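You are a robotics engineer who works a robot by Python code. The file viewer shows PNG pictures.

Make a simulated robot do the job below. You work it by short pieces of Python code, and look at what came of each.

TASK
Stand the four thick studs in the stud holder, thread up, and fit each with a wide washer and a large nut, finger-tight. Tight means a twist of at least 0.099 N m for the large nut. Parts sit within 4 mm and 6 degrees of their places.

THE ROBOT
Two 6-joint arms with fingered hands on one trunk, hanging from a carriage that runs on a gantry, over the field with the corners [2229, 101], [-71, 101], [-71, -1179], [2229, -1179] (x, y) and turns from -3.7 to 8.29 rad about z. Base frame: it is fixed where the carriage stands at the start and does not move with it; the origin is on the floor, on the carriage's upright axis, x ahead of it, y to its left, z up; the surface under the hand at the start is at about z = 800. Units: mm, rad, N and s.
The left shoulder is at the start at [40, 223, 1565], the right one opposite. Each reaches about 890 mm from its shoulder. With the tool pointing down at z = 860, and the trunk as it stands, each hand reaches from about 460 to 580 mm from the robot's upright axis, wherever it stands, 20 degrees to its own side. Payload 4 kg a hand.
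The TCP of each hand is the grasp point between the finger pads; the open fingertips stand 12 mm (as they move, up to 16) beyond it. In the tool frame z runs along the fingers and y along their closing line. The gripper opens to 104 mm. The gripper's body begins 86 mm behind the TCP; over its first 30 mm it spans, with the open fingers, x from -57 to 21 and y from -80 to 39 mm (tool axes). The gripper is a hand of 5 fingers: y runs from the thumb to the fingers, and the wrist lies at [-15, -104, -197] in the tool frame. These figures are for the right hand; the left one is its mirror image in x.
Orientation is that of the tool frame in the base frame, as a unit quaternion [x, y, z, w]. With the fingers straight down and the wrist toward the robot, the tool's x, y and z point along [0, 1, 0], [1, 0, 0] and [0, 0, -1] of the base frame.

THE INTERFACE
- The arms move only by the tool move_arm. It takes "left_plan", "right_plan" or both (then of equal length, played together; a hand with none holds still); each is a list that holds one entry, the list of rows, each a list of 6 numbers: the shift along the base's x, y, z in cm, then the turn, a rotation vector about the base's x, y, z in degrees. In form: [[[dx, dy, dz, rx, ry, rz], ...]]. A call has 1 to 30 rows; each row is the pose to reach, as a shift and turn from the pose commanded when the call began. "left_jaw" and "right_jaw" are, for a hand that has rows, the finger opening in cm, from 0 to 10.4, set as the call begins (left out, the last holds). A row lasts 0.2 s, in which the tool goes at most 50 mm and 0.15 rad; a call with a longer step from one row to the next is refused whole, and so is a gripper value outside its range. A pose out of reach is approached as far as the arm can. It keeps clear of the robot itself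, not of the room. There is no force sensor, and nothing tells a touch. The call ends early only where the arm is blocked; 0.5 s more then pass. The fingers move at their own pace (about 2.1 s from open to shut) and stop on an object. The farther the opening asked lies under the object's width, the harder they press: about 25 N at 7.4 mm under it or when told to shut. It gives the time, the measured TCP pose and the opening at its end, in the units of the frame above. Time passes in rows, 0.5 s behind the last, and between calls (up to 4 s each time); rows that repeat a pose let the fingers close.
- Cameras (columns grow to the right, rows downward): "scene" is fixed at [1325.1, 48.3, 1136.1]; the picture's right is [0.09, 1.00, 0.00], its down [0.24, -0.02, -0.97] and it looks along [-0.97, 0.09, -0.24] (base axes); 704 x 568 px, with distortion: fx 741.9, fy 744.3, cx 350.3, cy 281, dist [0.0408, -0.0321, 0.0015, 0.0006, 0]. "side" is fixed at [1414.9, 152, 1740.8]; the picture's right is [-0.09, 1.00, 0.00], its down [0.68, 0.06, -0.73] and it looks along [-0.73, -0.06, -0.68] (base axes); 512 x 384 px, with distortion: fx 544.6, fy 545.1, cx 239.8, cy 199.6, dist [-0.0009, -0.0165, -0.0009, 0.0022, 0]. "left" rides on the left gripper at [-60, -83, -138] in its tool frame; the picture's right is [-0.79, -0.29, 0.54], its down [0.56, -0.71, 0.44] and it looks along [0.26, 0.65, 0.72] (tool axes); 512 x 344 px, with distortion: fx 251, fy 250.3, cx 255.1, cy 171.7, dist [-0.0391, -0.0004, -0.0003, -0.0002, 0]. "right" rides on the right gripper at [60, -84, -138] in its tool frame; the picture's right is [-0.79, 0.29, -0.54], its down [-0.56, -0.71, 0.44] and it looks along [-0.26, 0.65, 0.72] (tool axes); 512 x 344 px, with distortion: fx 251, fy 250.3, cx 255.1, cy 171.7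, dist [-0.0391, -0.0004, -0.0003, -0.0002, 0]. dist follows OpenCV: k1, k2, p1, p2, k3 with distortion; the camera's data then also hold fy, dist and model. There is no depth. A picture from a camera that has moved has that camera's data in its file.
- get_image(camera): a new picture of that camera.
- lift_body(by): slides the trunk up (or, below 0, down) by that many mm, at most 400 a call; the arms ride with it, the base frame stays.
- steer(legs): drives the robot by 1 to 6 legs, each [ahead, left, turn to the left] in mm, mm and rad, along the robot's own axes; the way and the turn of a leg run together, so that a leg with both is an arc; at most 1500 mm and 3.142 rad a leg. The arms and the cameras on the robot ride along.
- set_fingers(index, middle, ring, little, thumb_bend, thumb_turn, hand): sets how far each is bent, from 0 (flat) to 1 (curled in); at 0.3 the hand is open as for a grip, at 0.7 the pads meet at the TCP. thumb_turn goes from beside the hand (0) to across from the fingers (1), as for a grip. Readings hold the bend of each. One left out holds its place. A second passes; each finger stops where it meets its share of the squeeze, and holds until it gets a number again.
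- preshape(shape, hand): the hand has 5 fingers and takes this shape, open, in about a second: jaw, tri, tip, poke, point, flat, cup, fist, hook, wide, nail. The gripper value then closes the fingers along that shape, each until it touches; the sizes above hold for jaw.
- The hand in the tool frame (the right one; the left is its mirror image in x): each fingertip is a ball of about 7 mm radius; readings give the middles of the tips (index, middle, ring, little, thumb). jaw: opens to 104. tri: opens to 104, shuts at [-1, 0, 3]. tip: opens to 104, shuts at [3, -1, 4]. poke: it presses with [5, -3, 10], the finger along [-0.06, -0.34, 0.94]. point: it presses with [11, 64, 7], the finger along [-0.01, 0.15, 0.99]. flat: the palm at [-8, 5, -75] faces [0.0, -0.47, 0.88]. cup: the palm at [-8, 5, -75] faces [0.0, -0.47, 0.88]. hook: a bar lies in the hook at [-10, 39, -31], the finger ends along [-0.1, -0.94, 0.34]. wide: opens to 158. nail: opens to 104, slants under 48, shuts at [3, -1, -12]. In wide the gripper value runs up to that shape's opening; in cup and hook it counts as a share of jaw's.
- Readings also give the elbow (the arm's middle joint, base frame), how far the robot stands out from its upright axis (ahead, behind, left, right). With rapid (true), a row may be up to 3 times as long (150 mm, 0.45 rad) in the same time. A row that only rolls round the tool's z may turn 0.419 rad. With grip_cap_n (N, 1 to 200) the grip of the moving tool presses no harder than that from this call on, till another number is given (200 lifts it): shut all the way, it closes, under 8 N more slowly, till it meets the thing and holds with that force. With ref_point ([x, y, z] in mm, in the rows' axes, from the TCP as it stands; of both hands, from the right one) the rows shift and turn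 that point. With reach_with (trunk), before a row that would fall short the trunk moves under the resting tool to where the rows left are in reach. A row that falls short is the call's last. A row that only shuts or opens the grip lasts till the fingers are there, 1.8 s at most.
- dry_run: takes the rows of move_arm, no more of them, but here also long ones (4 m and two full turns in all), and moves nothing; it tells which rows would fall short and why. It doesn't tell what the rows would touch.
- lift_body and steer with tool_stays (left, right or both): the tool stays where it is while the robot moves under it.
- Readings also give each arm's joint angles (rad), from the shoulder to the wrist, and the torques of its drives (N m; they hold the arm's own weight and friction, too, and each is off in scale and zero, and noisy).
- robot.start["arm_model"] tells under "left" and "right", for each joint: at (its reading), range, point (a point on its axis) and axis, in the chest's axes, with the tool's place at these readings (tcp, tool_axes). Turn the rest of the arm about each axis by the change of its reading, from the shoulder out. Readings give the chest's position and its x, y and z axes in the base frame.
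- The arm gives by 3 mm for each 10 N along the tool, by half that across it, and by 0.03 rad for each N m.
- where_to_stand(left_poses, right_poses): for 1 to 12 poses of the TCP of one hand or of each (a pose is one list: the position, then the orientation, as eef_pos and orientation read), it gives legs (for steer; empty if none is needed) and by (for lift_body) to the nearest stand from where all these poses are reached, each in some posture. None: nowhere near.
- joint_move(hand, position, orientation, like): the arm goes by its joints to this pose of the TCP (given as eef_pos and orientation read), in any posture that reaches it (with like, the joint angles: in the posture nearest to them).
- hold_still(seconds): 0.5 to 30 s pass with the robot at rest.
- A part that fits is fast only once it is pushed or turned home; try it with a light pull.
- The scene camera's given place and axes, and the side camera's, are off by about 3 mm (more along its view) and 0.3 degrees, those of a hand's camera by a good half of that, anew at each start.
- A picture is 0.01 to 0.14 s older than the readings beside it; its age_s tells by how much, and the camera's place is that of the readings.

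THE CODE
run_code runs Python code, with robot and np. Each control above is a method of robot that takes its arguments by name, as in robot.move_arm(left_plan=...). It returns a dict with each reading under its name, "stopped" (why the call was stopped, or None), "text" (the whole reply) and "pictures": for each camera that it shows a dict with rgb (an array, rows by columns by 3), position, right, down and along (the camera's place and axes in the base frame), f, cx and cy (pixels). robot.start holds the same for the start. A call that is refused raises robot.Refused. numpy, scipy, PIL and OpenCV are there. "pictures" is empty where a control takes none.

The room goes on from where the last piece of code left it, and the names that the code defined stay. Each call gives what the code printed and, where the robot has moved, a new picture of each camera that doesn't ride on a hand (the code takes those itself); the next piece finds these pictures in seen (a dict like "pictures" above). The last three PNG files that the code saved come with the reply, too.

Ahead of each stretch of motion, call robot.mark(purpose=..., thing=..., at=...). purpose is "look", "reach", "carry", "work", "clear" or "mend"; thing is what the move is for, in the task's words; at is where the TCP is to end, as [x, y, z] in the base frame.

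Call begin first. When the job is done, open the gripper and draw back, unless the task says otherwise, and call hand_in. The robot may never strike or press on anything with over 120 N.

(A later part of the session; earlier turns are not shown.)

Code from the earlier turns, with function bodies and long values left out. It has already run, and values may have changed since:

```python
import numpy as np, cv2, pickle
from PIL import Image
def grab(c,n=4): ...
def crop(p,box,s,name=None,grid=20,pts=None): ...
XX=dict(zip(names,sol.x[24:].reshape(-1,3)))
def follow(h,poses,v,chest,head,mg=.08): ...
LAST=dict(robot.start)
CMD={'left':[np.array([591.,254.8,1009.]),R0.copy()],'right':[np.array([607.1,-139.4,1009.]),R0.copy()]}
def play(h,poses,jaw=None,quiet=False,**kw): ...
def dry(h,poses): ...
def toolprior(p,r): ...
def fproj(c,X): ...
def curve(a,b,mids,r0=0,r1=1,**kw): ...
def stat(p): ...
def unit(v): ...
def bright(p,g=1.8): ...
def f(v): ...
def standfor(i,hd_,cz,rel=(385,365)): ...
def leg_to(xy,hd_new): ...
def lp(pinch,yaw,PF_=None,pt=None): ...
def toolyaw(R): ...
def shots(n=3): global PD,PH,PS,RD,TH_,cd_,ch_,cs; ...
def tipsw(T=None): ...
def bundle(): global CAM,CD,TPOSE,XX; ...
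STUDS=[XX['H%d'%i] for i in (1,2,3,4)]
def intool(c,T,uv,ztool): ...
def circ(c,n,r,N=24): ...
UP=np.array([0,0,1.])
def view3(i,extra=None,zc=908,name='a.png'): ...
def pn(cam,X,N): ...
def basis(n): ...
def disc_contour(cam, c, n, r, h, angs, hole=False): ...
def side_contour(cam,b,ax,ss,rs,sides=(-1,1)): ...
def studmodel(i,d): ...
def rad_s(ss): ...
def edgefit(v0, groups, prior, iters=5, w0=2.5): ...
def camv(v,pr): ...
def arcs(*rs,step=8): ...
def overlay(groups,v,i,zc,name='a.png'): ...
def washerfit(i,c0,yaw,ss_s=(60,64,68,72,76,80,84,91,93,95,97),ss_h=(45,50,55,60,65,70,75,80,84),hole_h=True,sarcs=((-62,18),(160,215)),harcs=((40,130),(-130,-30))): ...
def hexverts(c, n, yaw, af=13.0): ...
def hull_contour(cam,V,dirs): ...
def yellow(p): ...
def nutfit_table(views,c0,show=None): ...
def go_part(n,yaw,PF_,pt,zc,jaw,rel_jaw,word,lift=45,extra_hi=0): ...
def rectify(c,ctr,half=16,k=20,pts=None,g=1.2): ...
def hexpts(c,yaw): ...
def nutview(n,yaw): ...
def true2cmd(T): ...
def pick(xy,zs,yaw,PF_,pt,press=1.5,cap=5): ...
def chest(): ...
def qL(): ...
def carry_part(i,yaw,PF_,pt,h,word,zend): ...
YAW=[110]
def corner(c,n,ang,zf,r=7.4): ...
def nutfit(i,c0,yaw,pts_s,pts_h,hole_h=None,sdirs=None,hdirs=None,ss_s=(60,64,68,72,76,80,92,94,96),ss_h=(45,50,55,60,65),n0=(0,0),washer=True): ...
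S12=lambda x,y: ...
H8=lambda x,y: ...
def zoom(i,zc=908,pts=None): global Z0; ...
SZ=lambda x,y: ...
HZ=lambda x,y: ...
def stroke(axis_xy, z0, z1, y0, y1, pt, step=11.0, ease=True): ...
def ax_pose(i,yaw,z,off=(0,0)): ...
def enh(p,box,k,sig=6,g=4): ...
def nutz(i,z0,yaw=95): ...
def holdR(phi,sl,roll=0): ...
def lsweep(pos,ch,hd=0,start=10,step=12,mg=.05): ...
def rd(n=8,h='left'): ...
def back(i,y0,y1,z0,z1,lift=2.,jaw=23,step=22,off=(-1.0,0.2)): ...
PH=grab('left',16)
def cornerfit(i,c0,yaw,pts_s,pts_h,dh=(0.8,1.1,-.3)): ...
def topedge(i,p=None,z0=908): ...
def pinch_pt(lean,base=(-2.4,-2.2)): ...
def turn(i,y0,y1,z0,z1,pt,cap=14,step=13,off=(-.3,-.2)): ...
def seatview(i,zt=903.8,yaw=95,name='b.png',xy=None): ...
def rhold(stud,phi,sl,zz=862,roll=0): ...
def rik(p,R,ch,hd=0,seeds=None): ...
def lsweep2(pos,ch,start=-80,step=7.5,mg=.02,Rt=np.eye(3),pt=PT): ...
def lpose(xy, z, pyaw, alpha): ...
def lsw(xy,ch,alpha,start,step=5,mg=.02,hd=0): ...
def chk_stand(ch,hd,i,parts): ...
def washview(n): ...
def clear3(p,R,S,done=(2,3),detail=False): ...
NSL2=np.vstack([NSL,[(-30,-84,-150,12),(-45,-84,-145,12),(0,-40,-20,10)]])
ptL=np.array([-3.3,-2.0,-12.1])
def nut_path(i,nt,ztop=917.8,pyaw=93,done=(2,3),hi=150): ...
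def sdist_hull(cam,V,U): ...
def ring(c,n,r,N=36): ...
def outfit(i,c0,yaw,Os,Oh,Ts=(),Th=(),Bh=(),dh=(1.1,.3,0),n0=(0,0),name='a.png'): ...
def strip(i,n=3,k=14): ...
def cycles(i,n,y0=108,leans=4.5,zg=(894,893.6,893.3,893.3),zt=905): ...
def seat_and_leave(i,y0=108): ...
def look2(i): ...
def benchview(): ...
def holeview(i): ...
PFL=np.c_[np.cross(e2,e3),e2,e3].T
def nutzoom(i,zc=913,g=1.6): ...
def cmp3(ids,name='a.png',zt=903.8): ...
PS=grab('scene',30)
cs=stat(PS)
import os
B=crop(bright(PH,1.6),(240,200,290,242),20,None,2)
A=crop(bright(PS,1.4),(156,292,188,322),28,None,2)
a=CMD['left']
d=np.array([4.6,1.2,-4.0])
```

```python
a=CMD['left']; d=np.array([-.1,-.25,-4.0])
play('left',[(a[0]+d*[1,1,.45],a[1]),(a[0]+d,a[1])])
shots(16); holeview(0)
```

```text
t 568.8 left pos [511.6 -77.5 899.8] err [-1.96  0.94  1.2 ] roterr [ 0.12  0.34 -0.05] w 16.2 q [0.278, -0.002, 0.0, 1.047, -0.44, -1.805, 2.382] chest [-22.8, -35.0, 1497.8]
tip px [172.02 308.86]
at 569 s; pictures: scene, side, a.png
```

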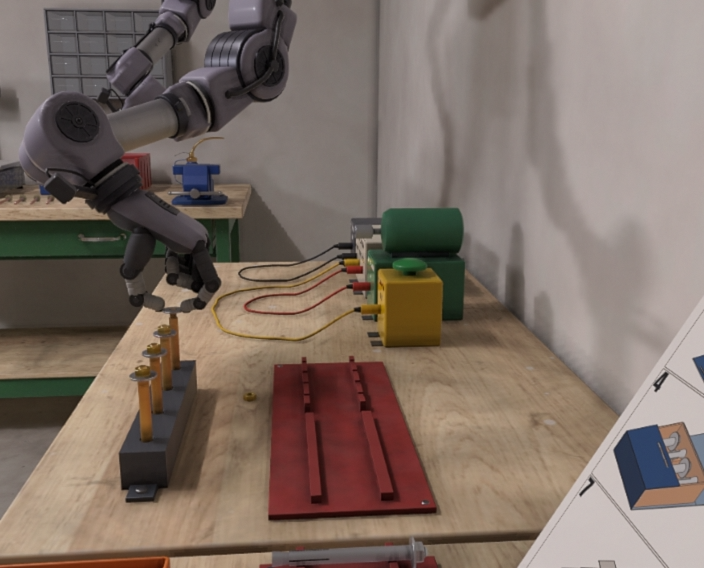

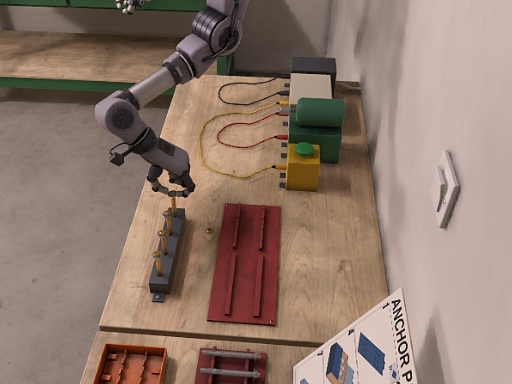

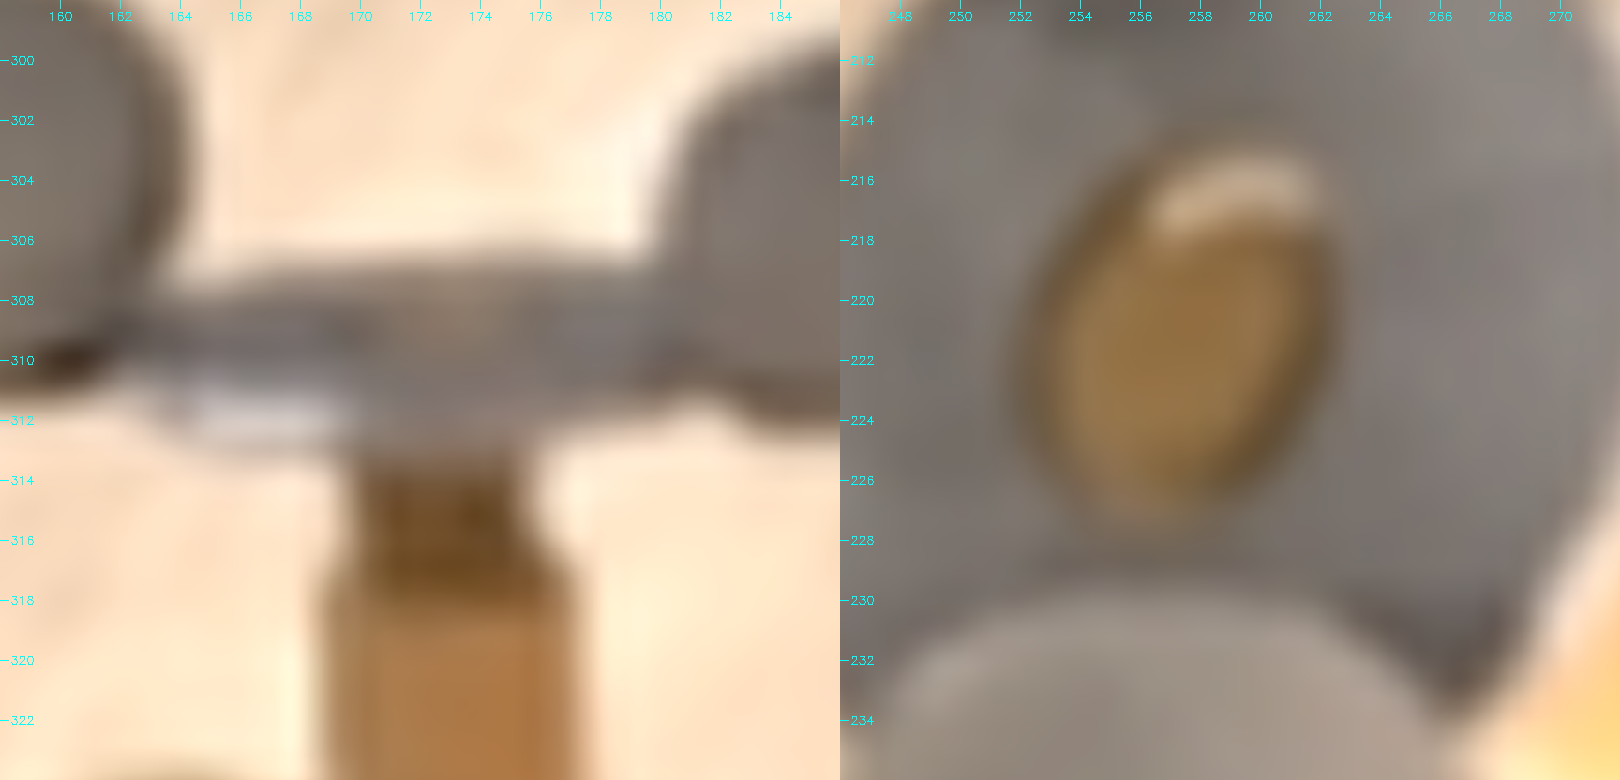

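```python
a=CMD['left']; d=np.array([-.3,-.5,-7.3])
play('left',[(a[0]+d*[1,1,.3],a[1]),(a[0]+d*[1,1,.7],a[1]),(a[0]+d,a[1])])
shots(16); zoom(0,902)
PDn=grab('side',24); cd_=stat(PDn)
u=fproj(cs,XX['N2'])[0].astype(int); ud=fproj(cd_,XX['N2'])[0].astype(int); uh=fproj(ch_,XX['N2'])[0]; print(uh)
Image.fromarray(np.hstack([rectify(ch_,XX['N2']),rectify(cd_,XX['N2']),crop(bright(PS,1.3),(u[0]-16,u[1]-14,u[0]+16,u[1]+18),20,None,5)])).save('b.png')
```

```text
t 569.8 left pos [511.9 -80.2 892.2] err [-1.36 -1.26  0.9 ] roterr [ 0.    0.23 -0.05] w 16.2 q [0.288, -0.003, 0.0, 1.009, -0.438, -1.778, 2.396] chest [-22.7, -35.0, 1497.8]
[287.33 176.73]
at 570 s; pictures: scene, side, a.png, b.png
```

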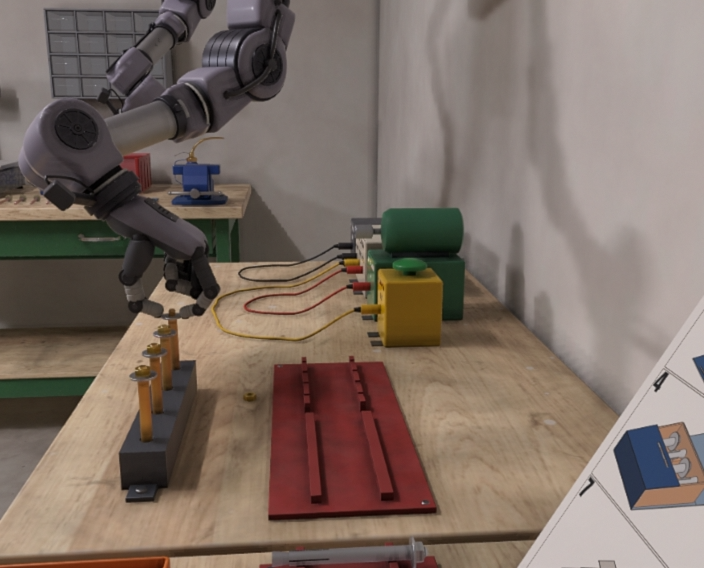

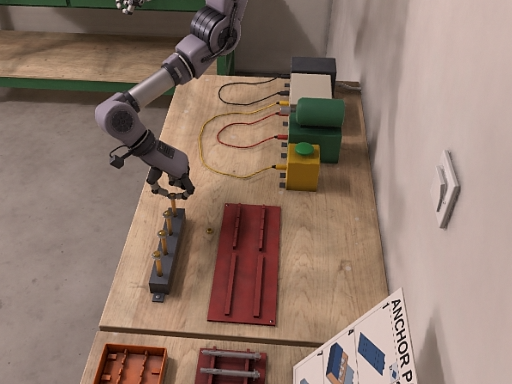

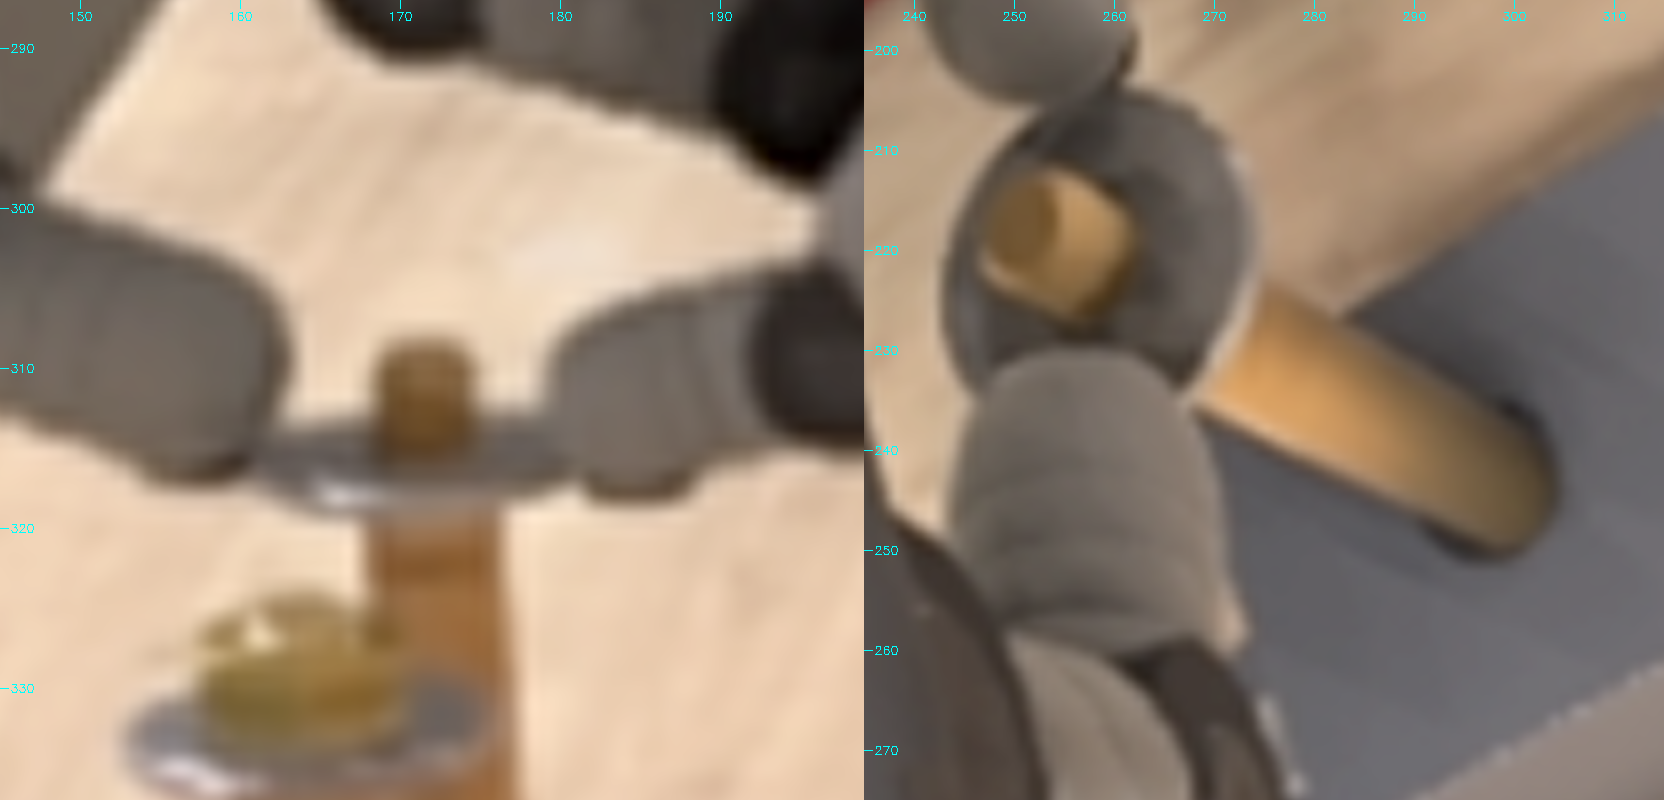

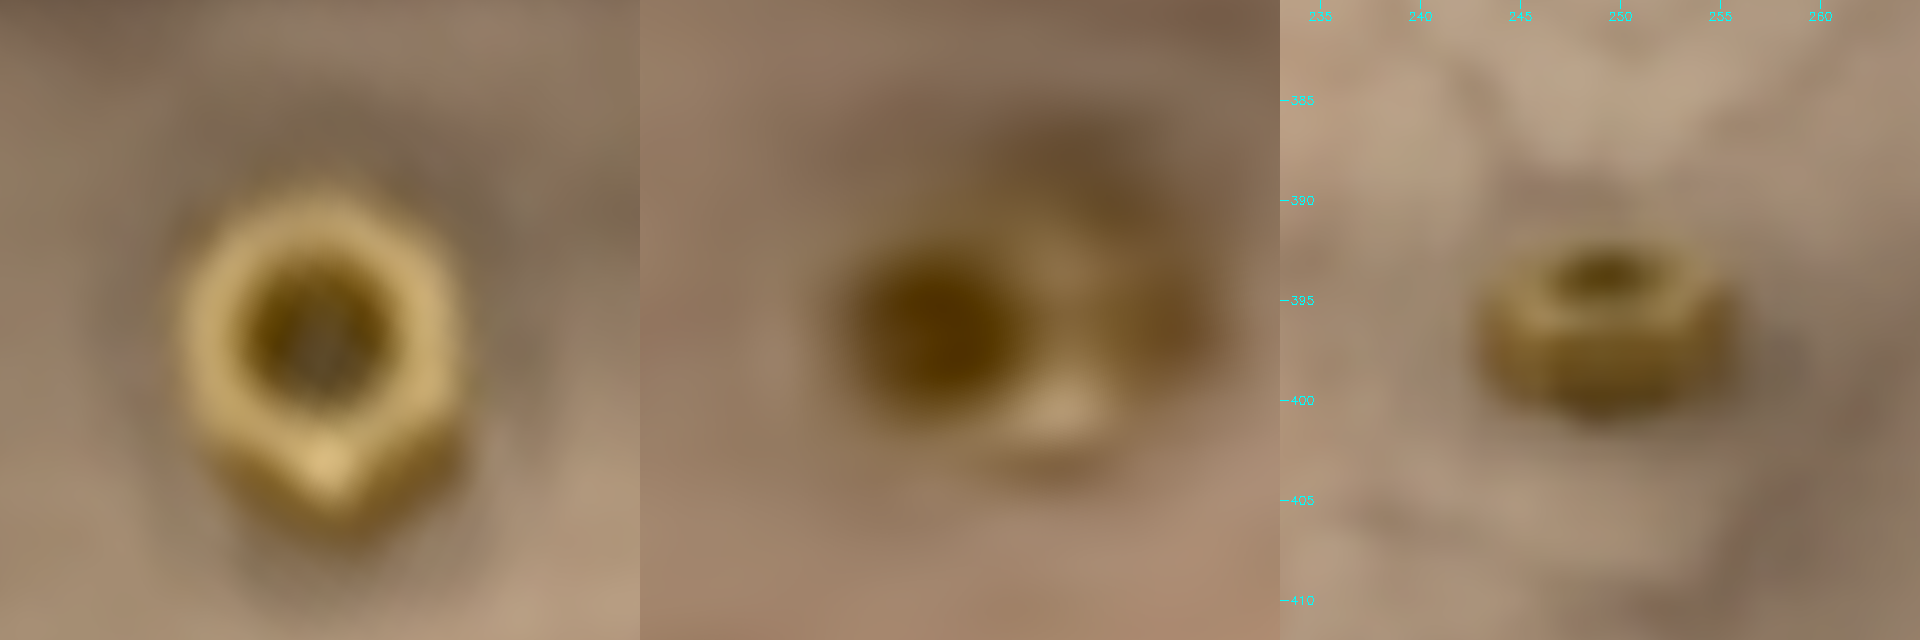

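```python
g=lp([XX['N2'][0],XX['N2'][1],805],2,PFL,ptL); print(clear3(*g,NSL2,(0,1,2,3),True))
S=NSL2[NSL2[:,2]<-20]; print(clear3(*g,S,(0,1,2,3),True))
robot.mark(purpose='clear',thing='wide washer',at=(CMD['left'][0]+[0,0,20]).tolist())
path=go_part('N2',2,PFL,ptL,799.8+7.2+20,23,26,'large nut',lift=45)
print([round(clear3(p,R,NSL2,(0,1,2,3))) for p,R in path])
W=follow('left',path,qL(),*chest(),0.0); print(None if W is None else (W.min(0),W.max(0)))
shots(4); zoom(0,900)
```

```text
(np.float64(11.0), np.int64(5), [10.0, 30.0, -33.0])
(np.float64(11.0), np.int64(5), [10.0, 30.0, -33.0])
13 [5, 15, 18, 21, 19, 19, 22, 29, 38, 46, 51, 32, 22] every row is in reach
[8, 20, 22, 23, 20, 18, 19, 23, 29, 40, 48, 32, 22]
(array([-0.18,  0.  ,  1.08, -0.6 , -1.84,  1.5 ]), array([ 0.27,  0.15,  1.42, -0.44, -0.88,  2.37]))
at 571 s; pictures: scene, side, a.png
```

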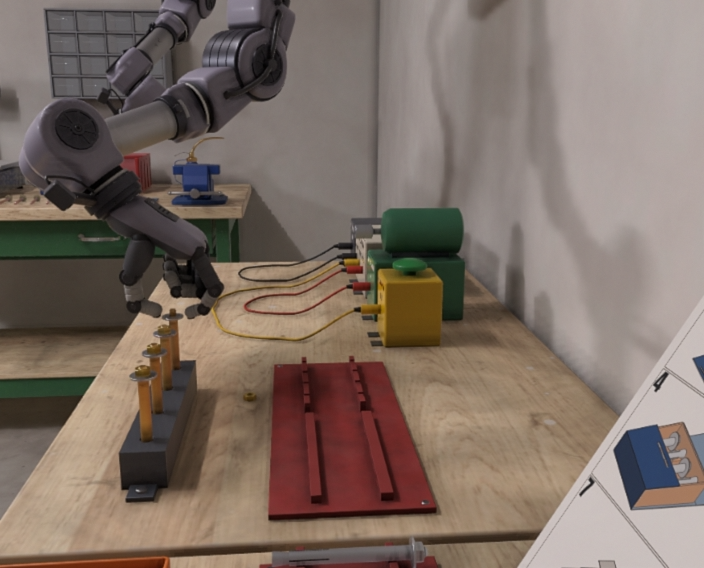

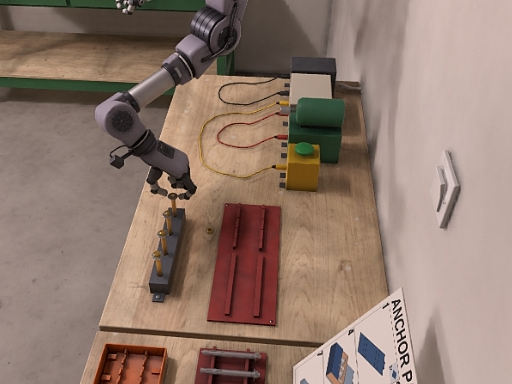

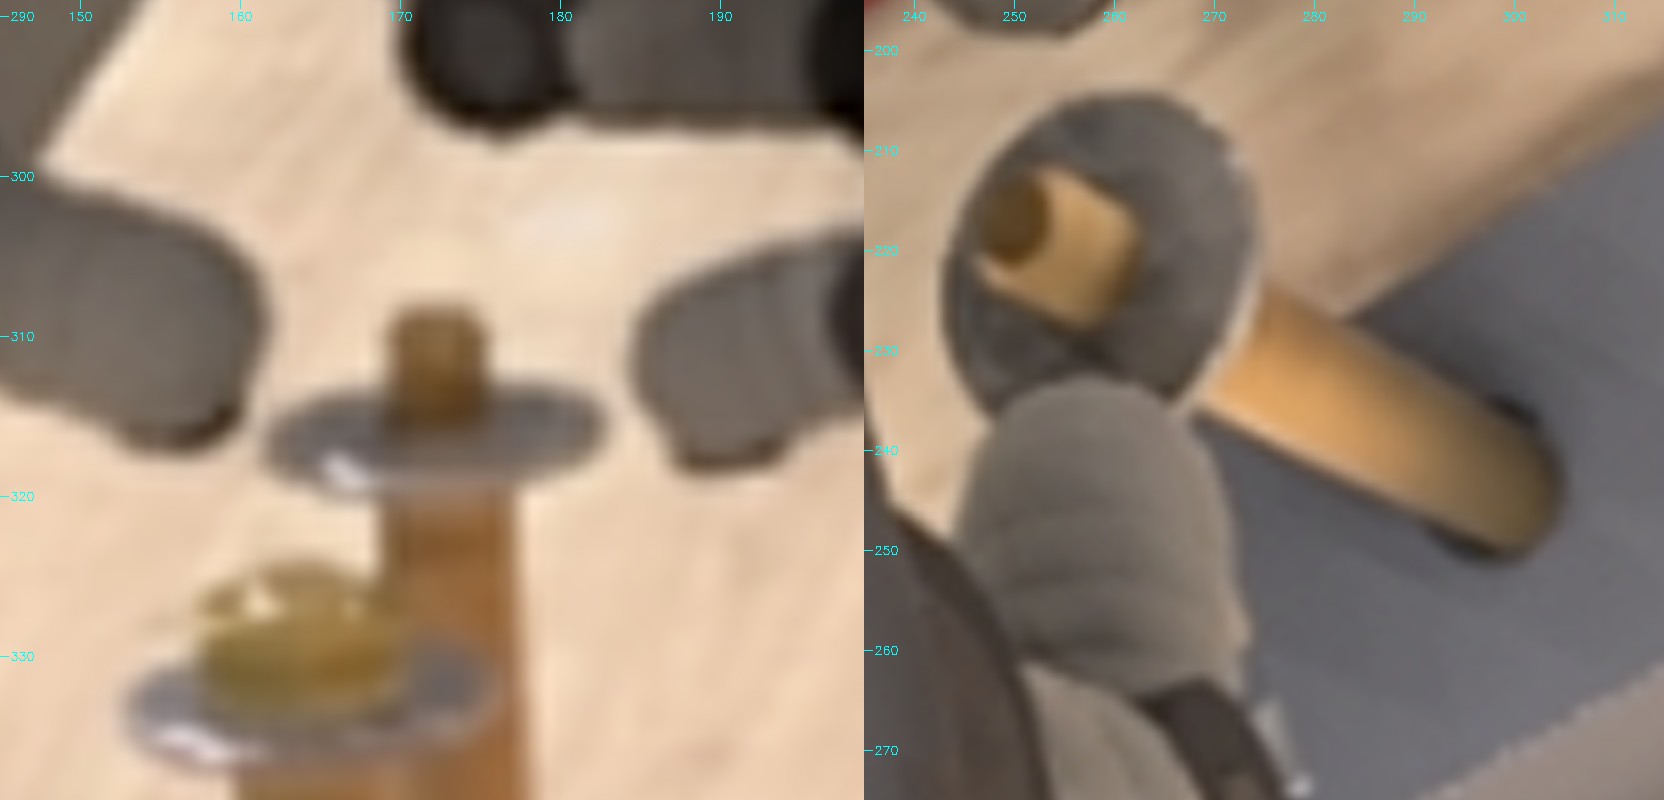

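```python
play('left',path,jaw=23); YAW[0]=2
shots(6); nutview('N2',2)
```

```text
t 574.2 left pos [525.1   6.1 815.7] err [-2.03 -0.44  0.77] roterr [ 0.09 -0.07  0.13] w 22.0 q [-0.148, 0.141, 0.0, 1.185, -0.607, -0.88, 1.562] chest [-22.8, -35.0, 1497.8]
tips [[544.     3.66 826.91]
 [506.    -2.39 828.05]] nut [526.05   2.75 806.75] tool-cmd [-2.45 -1.22  0.11]
at 574 s; pictures: scene, side, a.png
```

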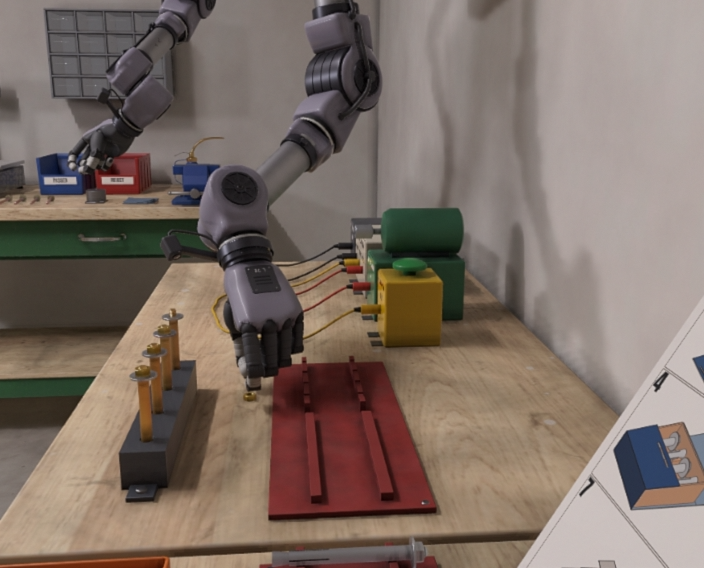

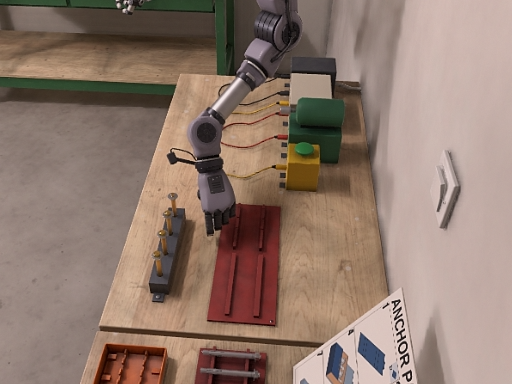

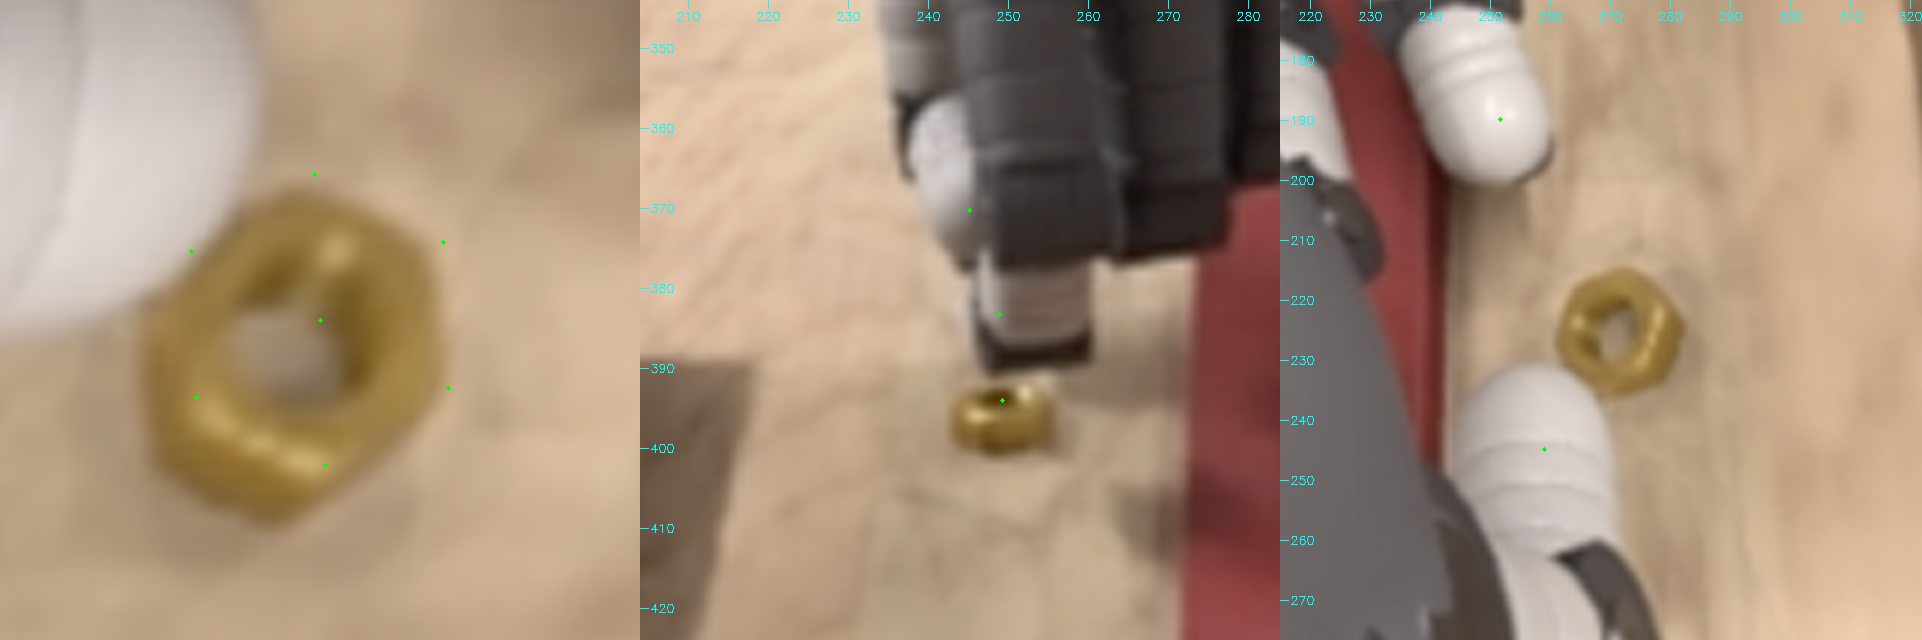

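```python
pick((525.8,2.4),799.8,4,PFL,ptL,press=2.8,cap=3)
shots(4); benchview()
```

```text
t 575.7 left pos [527.2   7.2 794.6] err [-2.   -0.24  2.58] roterr [-0.19  0.13 -0.3 ] w 23.4 q [-0.11, 0.134, 0.0, 1.049, -0.7, -0.808, 1.688] chest [-22.7, -34.9, 1497.8]
[-0.8   0.39 -0.11 -1.45  0.52 -0.05  0.  ] [-6.7, 16.7, -12.0] [-0.2, -20.1, -14.8]
t 576.8 left pos [527.8   5.4 794.5] err [-1.4  -2.04  2.48] roterr [-0.19  0.13 -0.3 ] w 11.0 q [-0.108, 0.134, 0.0, 1.044, -0.702, -0.805, 1.689] chest [-22.6, -35.1, 1497.7]
[-6.8, 9.2, -13.7] [-1.6, -15.2, -13.9]
[[539.07   2.98 808.04]
 [514.45  -0.99 807.65]]
at 577 s; pictures: scene, side, a.png
```

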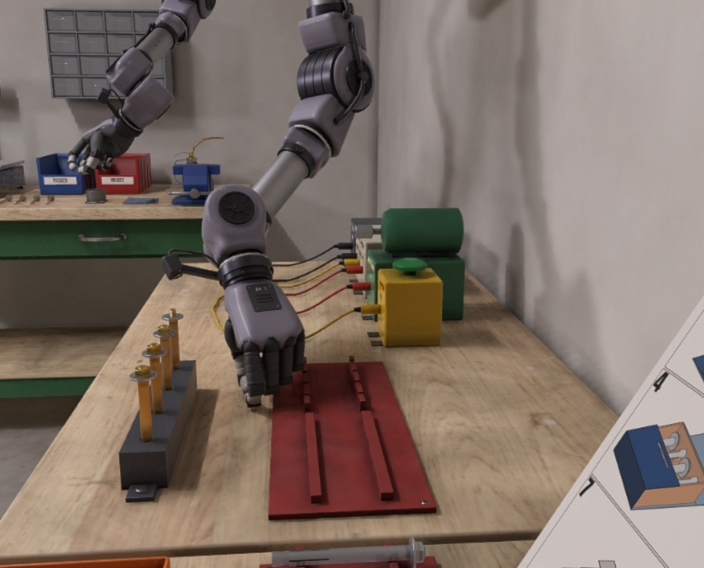

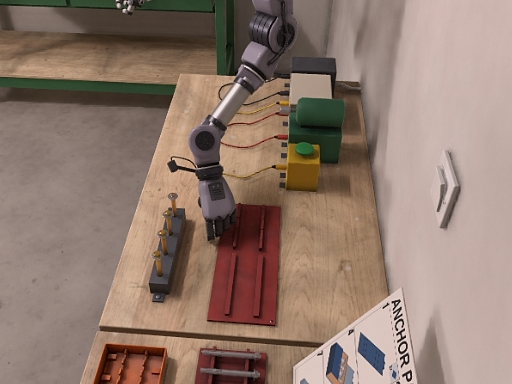

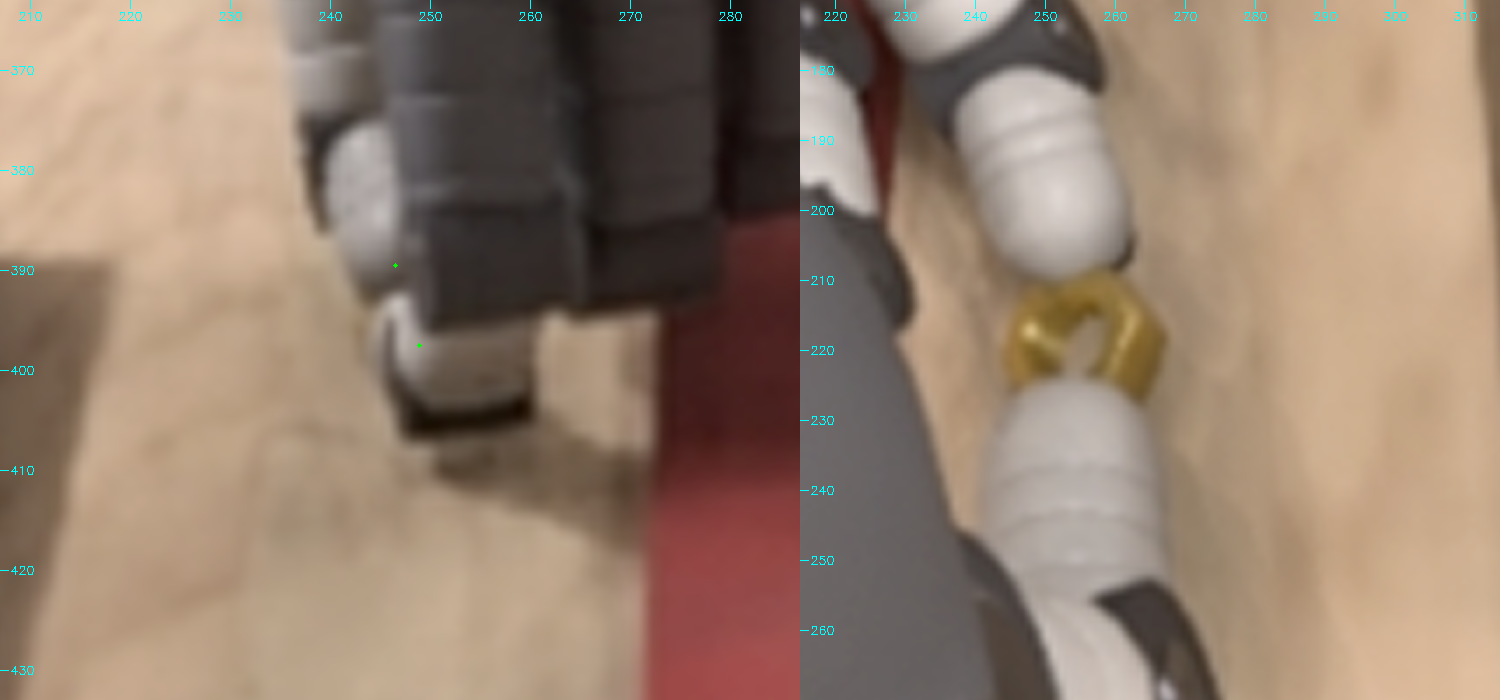

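```python
def nut_path(i,nt,ztop=917.8,pyaw=93,done=(2,3),hi=150,off=(-1.2,0)):
    a=CMD['left']; g=lp(np.r_[STUDS[i][:2]+off,ztop],pyaw,PFL,nt); a2=(a[0]+[0,0,16],a[1])
    dirv=unit((g[0]-a[0])*[1,1,0]); L=np.linalg.norm((g[0]-a[0])[:2])
    path=[(a[0]+[0,0,8],a[1]),a2]+curve(a2,g,[a[0]+[0,0,hi*.6],a[0]+[0,0,hi],g[0]-dirv*min(100,L*.6)+[0,0,22],g[0]-dirv*12+[0,0,10]],.15,.97,step=35,astep=.125)
    S=np.vstack([NSL2,[np.r_[nt+[0,0,3],7]]]); print(len(path),[round(clear3(p,R,S,done)) for p,R in path],dry('left',path).split('\n')[0])
    W=follow('left',path,qL(),*chest(),0.0); print(None if W is None else (W[:,4].min(),W[:,5].max()))
    return path
path=nut_path(0,np.array([-2.4,-2.8,-12.3]),ztop=920.5,pyaw=93,done=(0,1,2,3),hi=150,off=(2,-.5))
```

```text
19 [13, 17, 28, 52, 50, 45, 42, 39, 35, 32, 29, 27, 26, 26, 25, 21, 15, 9, 5] every row is in reach
(np.float64(-1.954541847384432), np.float64(2.7123497414633286))
at 577 s; pictures: scene, side
```

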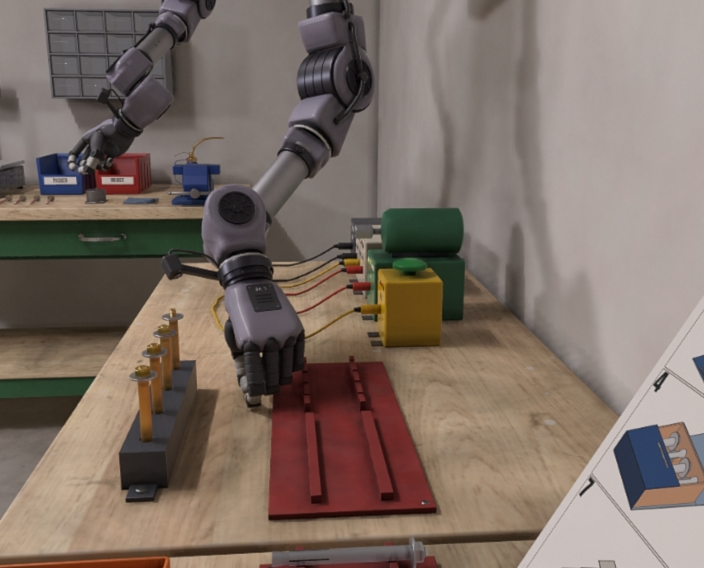

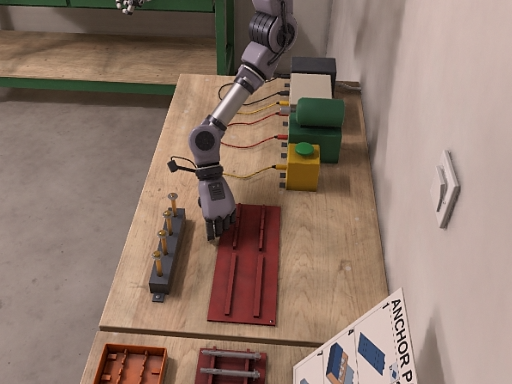

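```python
robot.mark(purpose='carry',thing='large nut',at=(path[-1][0]-[0,0,7]).tolist())
play('left',path); YAW[0]=110
shots(4); shots(16); nutzoom(0,917); print(LAST['left_fingertips'])
```

```text
t 581.2 left pos [511.1 -79.  909.5] err [-1.52  0.15  1.25] roterr [ 0.04 -0.15  0.21] w 6.8 q [0.38, 0.037, 0.0, 0.949, -0.243, -1.944, 2.716] chest [-22.8, -34.9, 1497.8]
[[-7.2, 8.5, -12.0], [10.4, -4.1, -52.8], [26.6, -6.9, -60.0], [41.7, -9.2, -65.9], [0.3, -14.1, -13.3]]
at 581 s; pictures: scene, side, a.png
```

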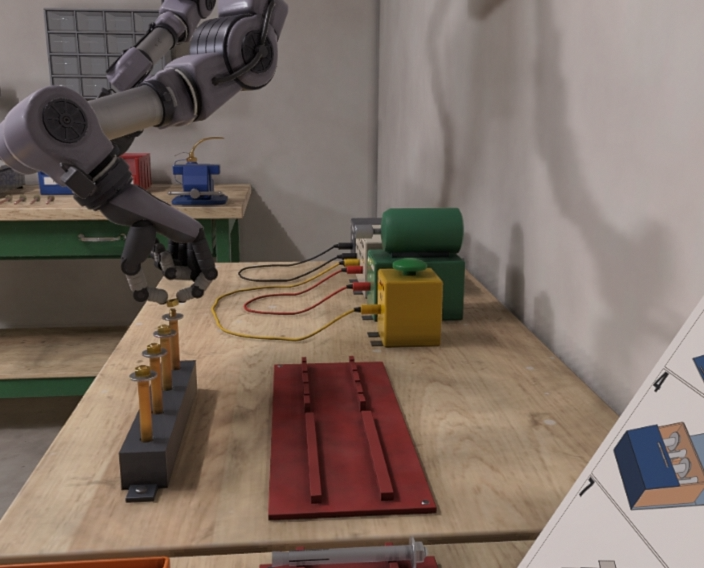

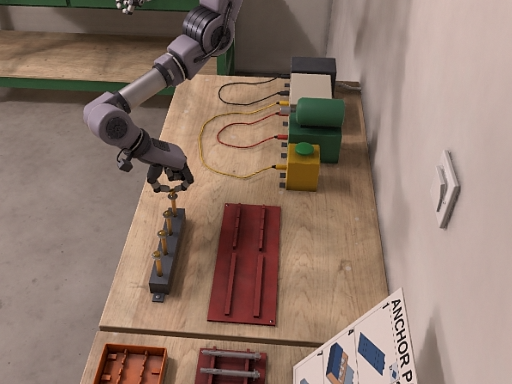

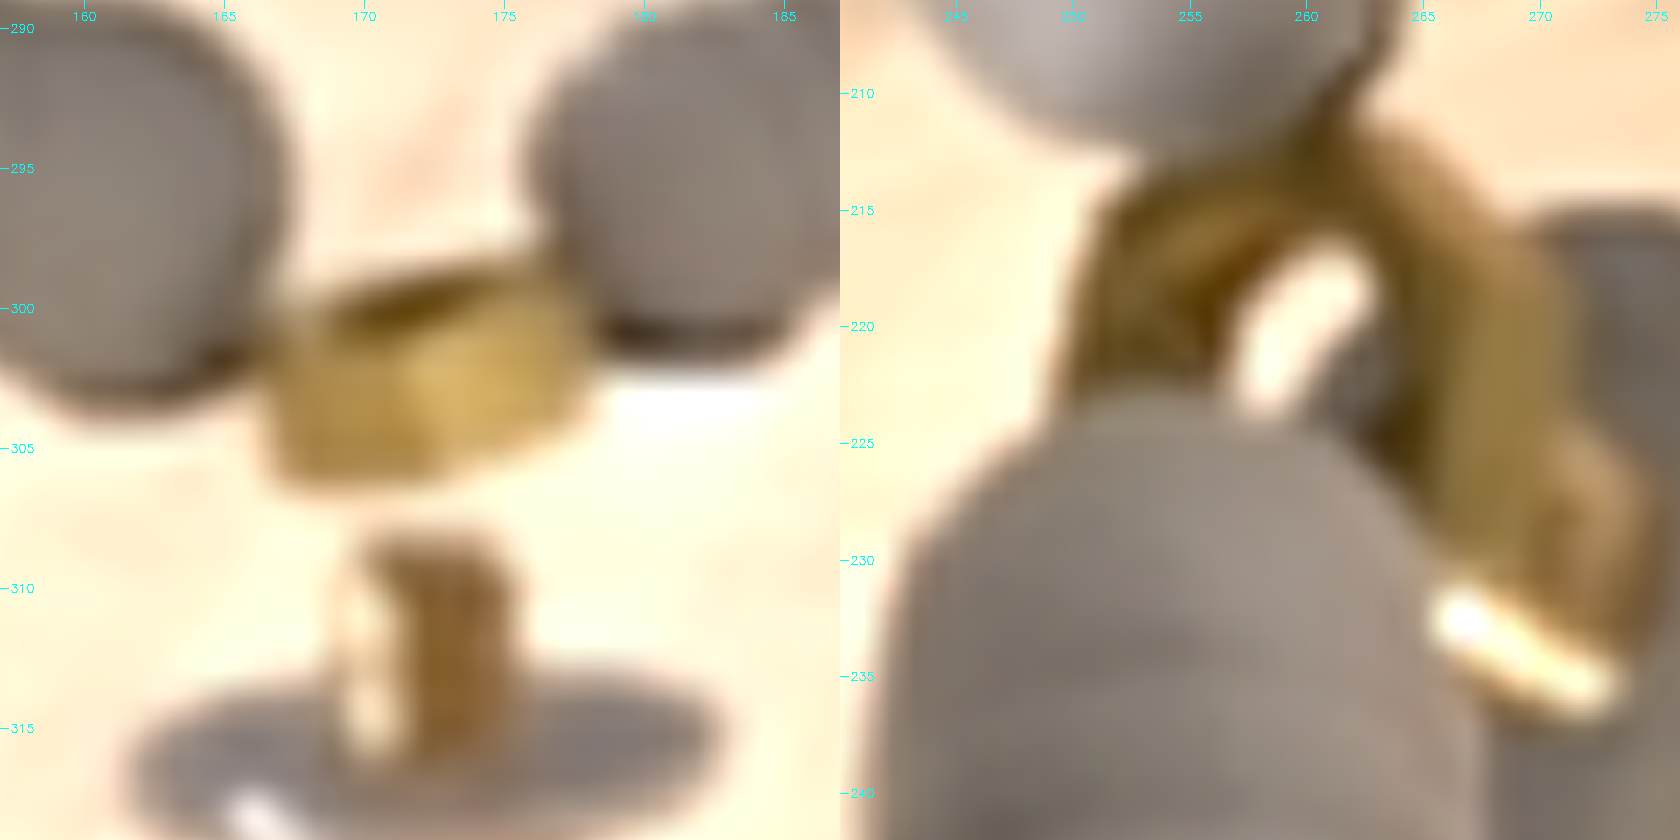

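```python
pts=np.vstack([circ(np.r_[STUDS[0][:2],z],UP,r,16) for z,r in ((897.2,12),(836.5,5),(865,5),(906,3.1))])
Image.fromarray(crop(bright(PH,1.3),(240,200,320,262),16,None,5,pts=fproj(ch_,pts))).save('b.png')
```

```text
at 581 s; pictures: b.png
```

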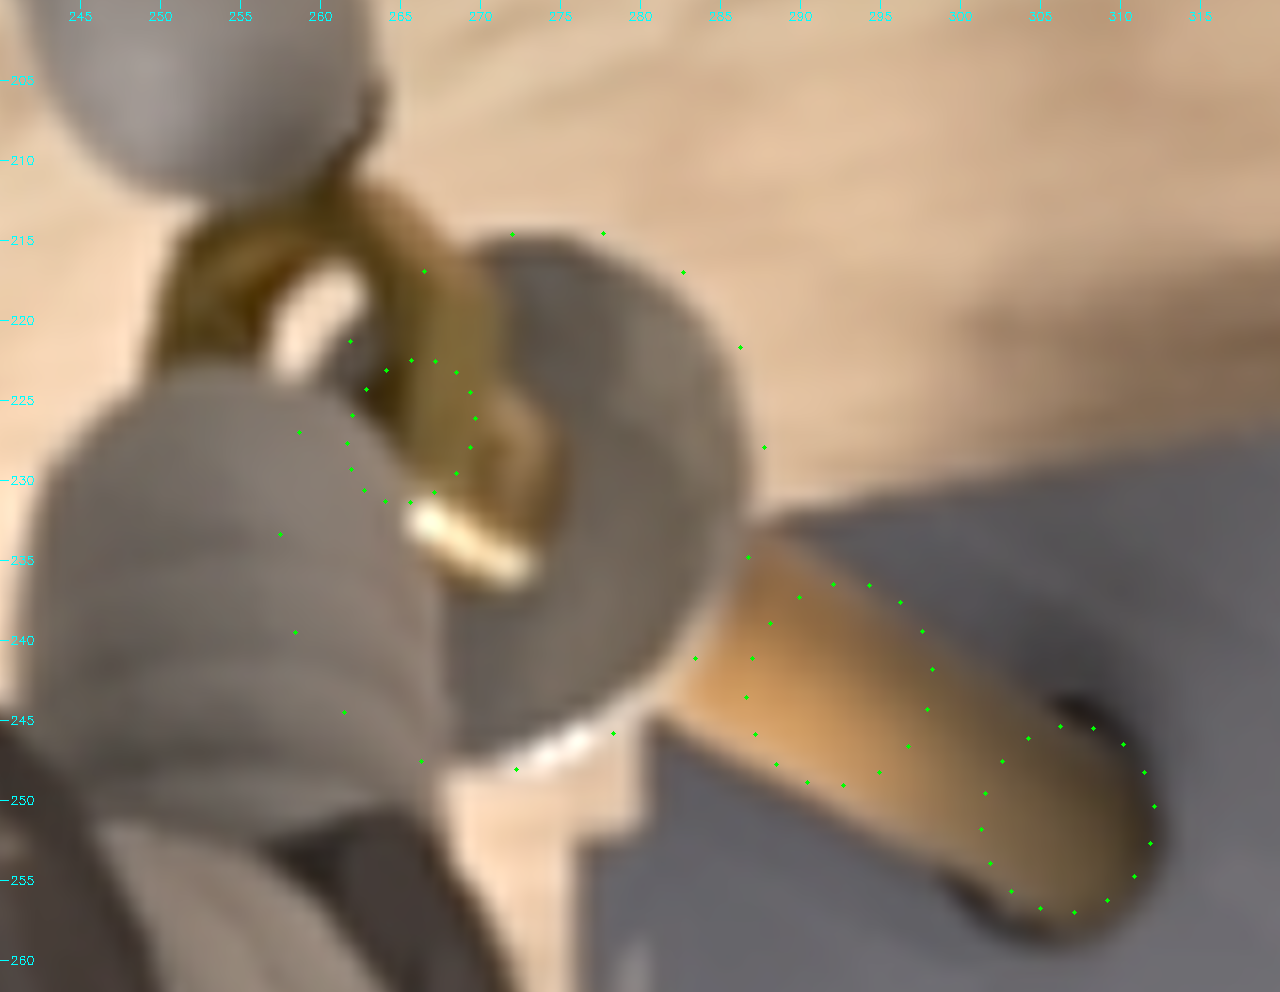

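```python
def studtie(i,ss_s=(60,64,68,72,76,80),ss_h=(42,46,50,55,60,65,69)):
    pr=toolprior(PH,RD)
    G=[(PS,lambda v:side_contour(cs,*studmodel(i,v[6:10])[:2],ss_s,rad_s(ss_s)),.5),
       (PH,lambda v:side_contour(camv(v,pr),*studmodel(i,v[6:10])[:2],ss_h,rad_s(ss_h)),.5)]
    v,T=edgefit(np.zeros(10),G,lambda v:np.r_[v[:6]/[.8,.8,.8,.12,.12,.12],v[6:8]/.3,v[8:10]/.2],w0=2)
    print('dh',v[:6],'top',studmodel(i,v[6:10])[2],'pr',pr[0],'TH',TH_[0]); return v
v=studtie(0)
Os=[(168.75,299.4),(172,298.6),(174.8,297.9),(166.3,303.3),(166.5,305.4),(167.7,306.6),(171.25,306.4),(173.75,305.8),(176.6,304.7),(178.1,302.9)]
Oh=[(250.9,215.2),(249.9,218.4),(249.2,222.3),(252.2,213.5),(264,211),(266.1,212.8),(268.3,215),(270.8,217.3),(271.7,220.5),(271.0,224)]
c,n,y=outfit(0,[513.5,-81,917],93,np.array(Os),np.array(Oh),Th=np.array([(263,218.4),(263.8,222.3)]),Bh=np.array([(256.9,221),(258.4,218),(260.8,216.3)]),dh=tuple(v[:3]),n0=(0,-.2))
```

```text
dh [ 0.22  0.34  0.02  0.01 -0.    0.  ] top [513.86 -80.82 906.  ] pr [511.   -78.58 909.39] TH [511.   -78.58 909.39]
17.0 top [514.78 -80.95 917.14] bottom [514.83 -78.63 910.76] tilt [ -0.46 -20.01] yaw 95.9
17.0 top [514.78 -80.95 917.14] bottom [514.83 -78.63 910.76] tilt [ -0.46 -20.01] yaw 95.9
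17.0 top [514.78 -80.95 917.14] bottom [514.83 -78.63 910.76] tilt [ -0.46 -20.01] yaw 95.9
at 581 s; pictures: a.png
```

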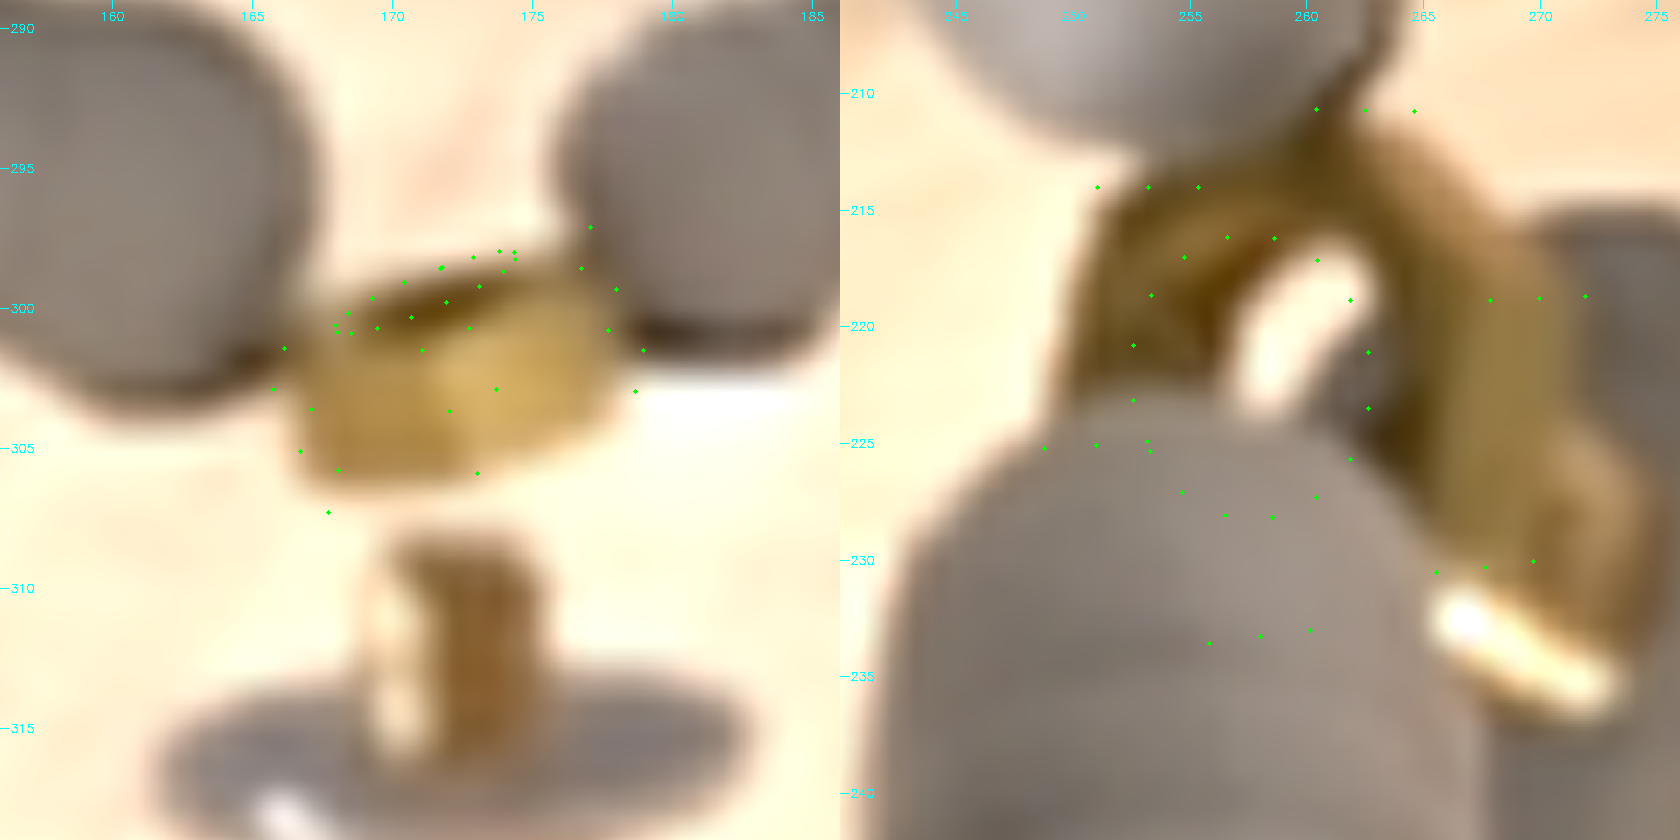

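```python
shots(40)
Image.fromarray(np.hstack([crop(bright(PS,1.15),(161,292,184,315),40,None,2),crop(bright(PH,1.3),(245,207,276,238),29.7,None,2)[:920]])).save('a.png')
```

```text
at 581 s; pictures: a.png
```

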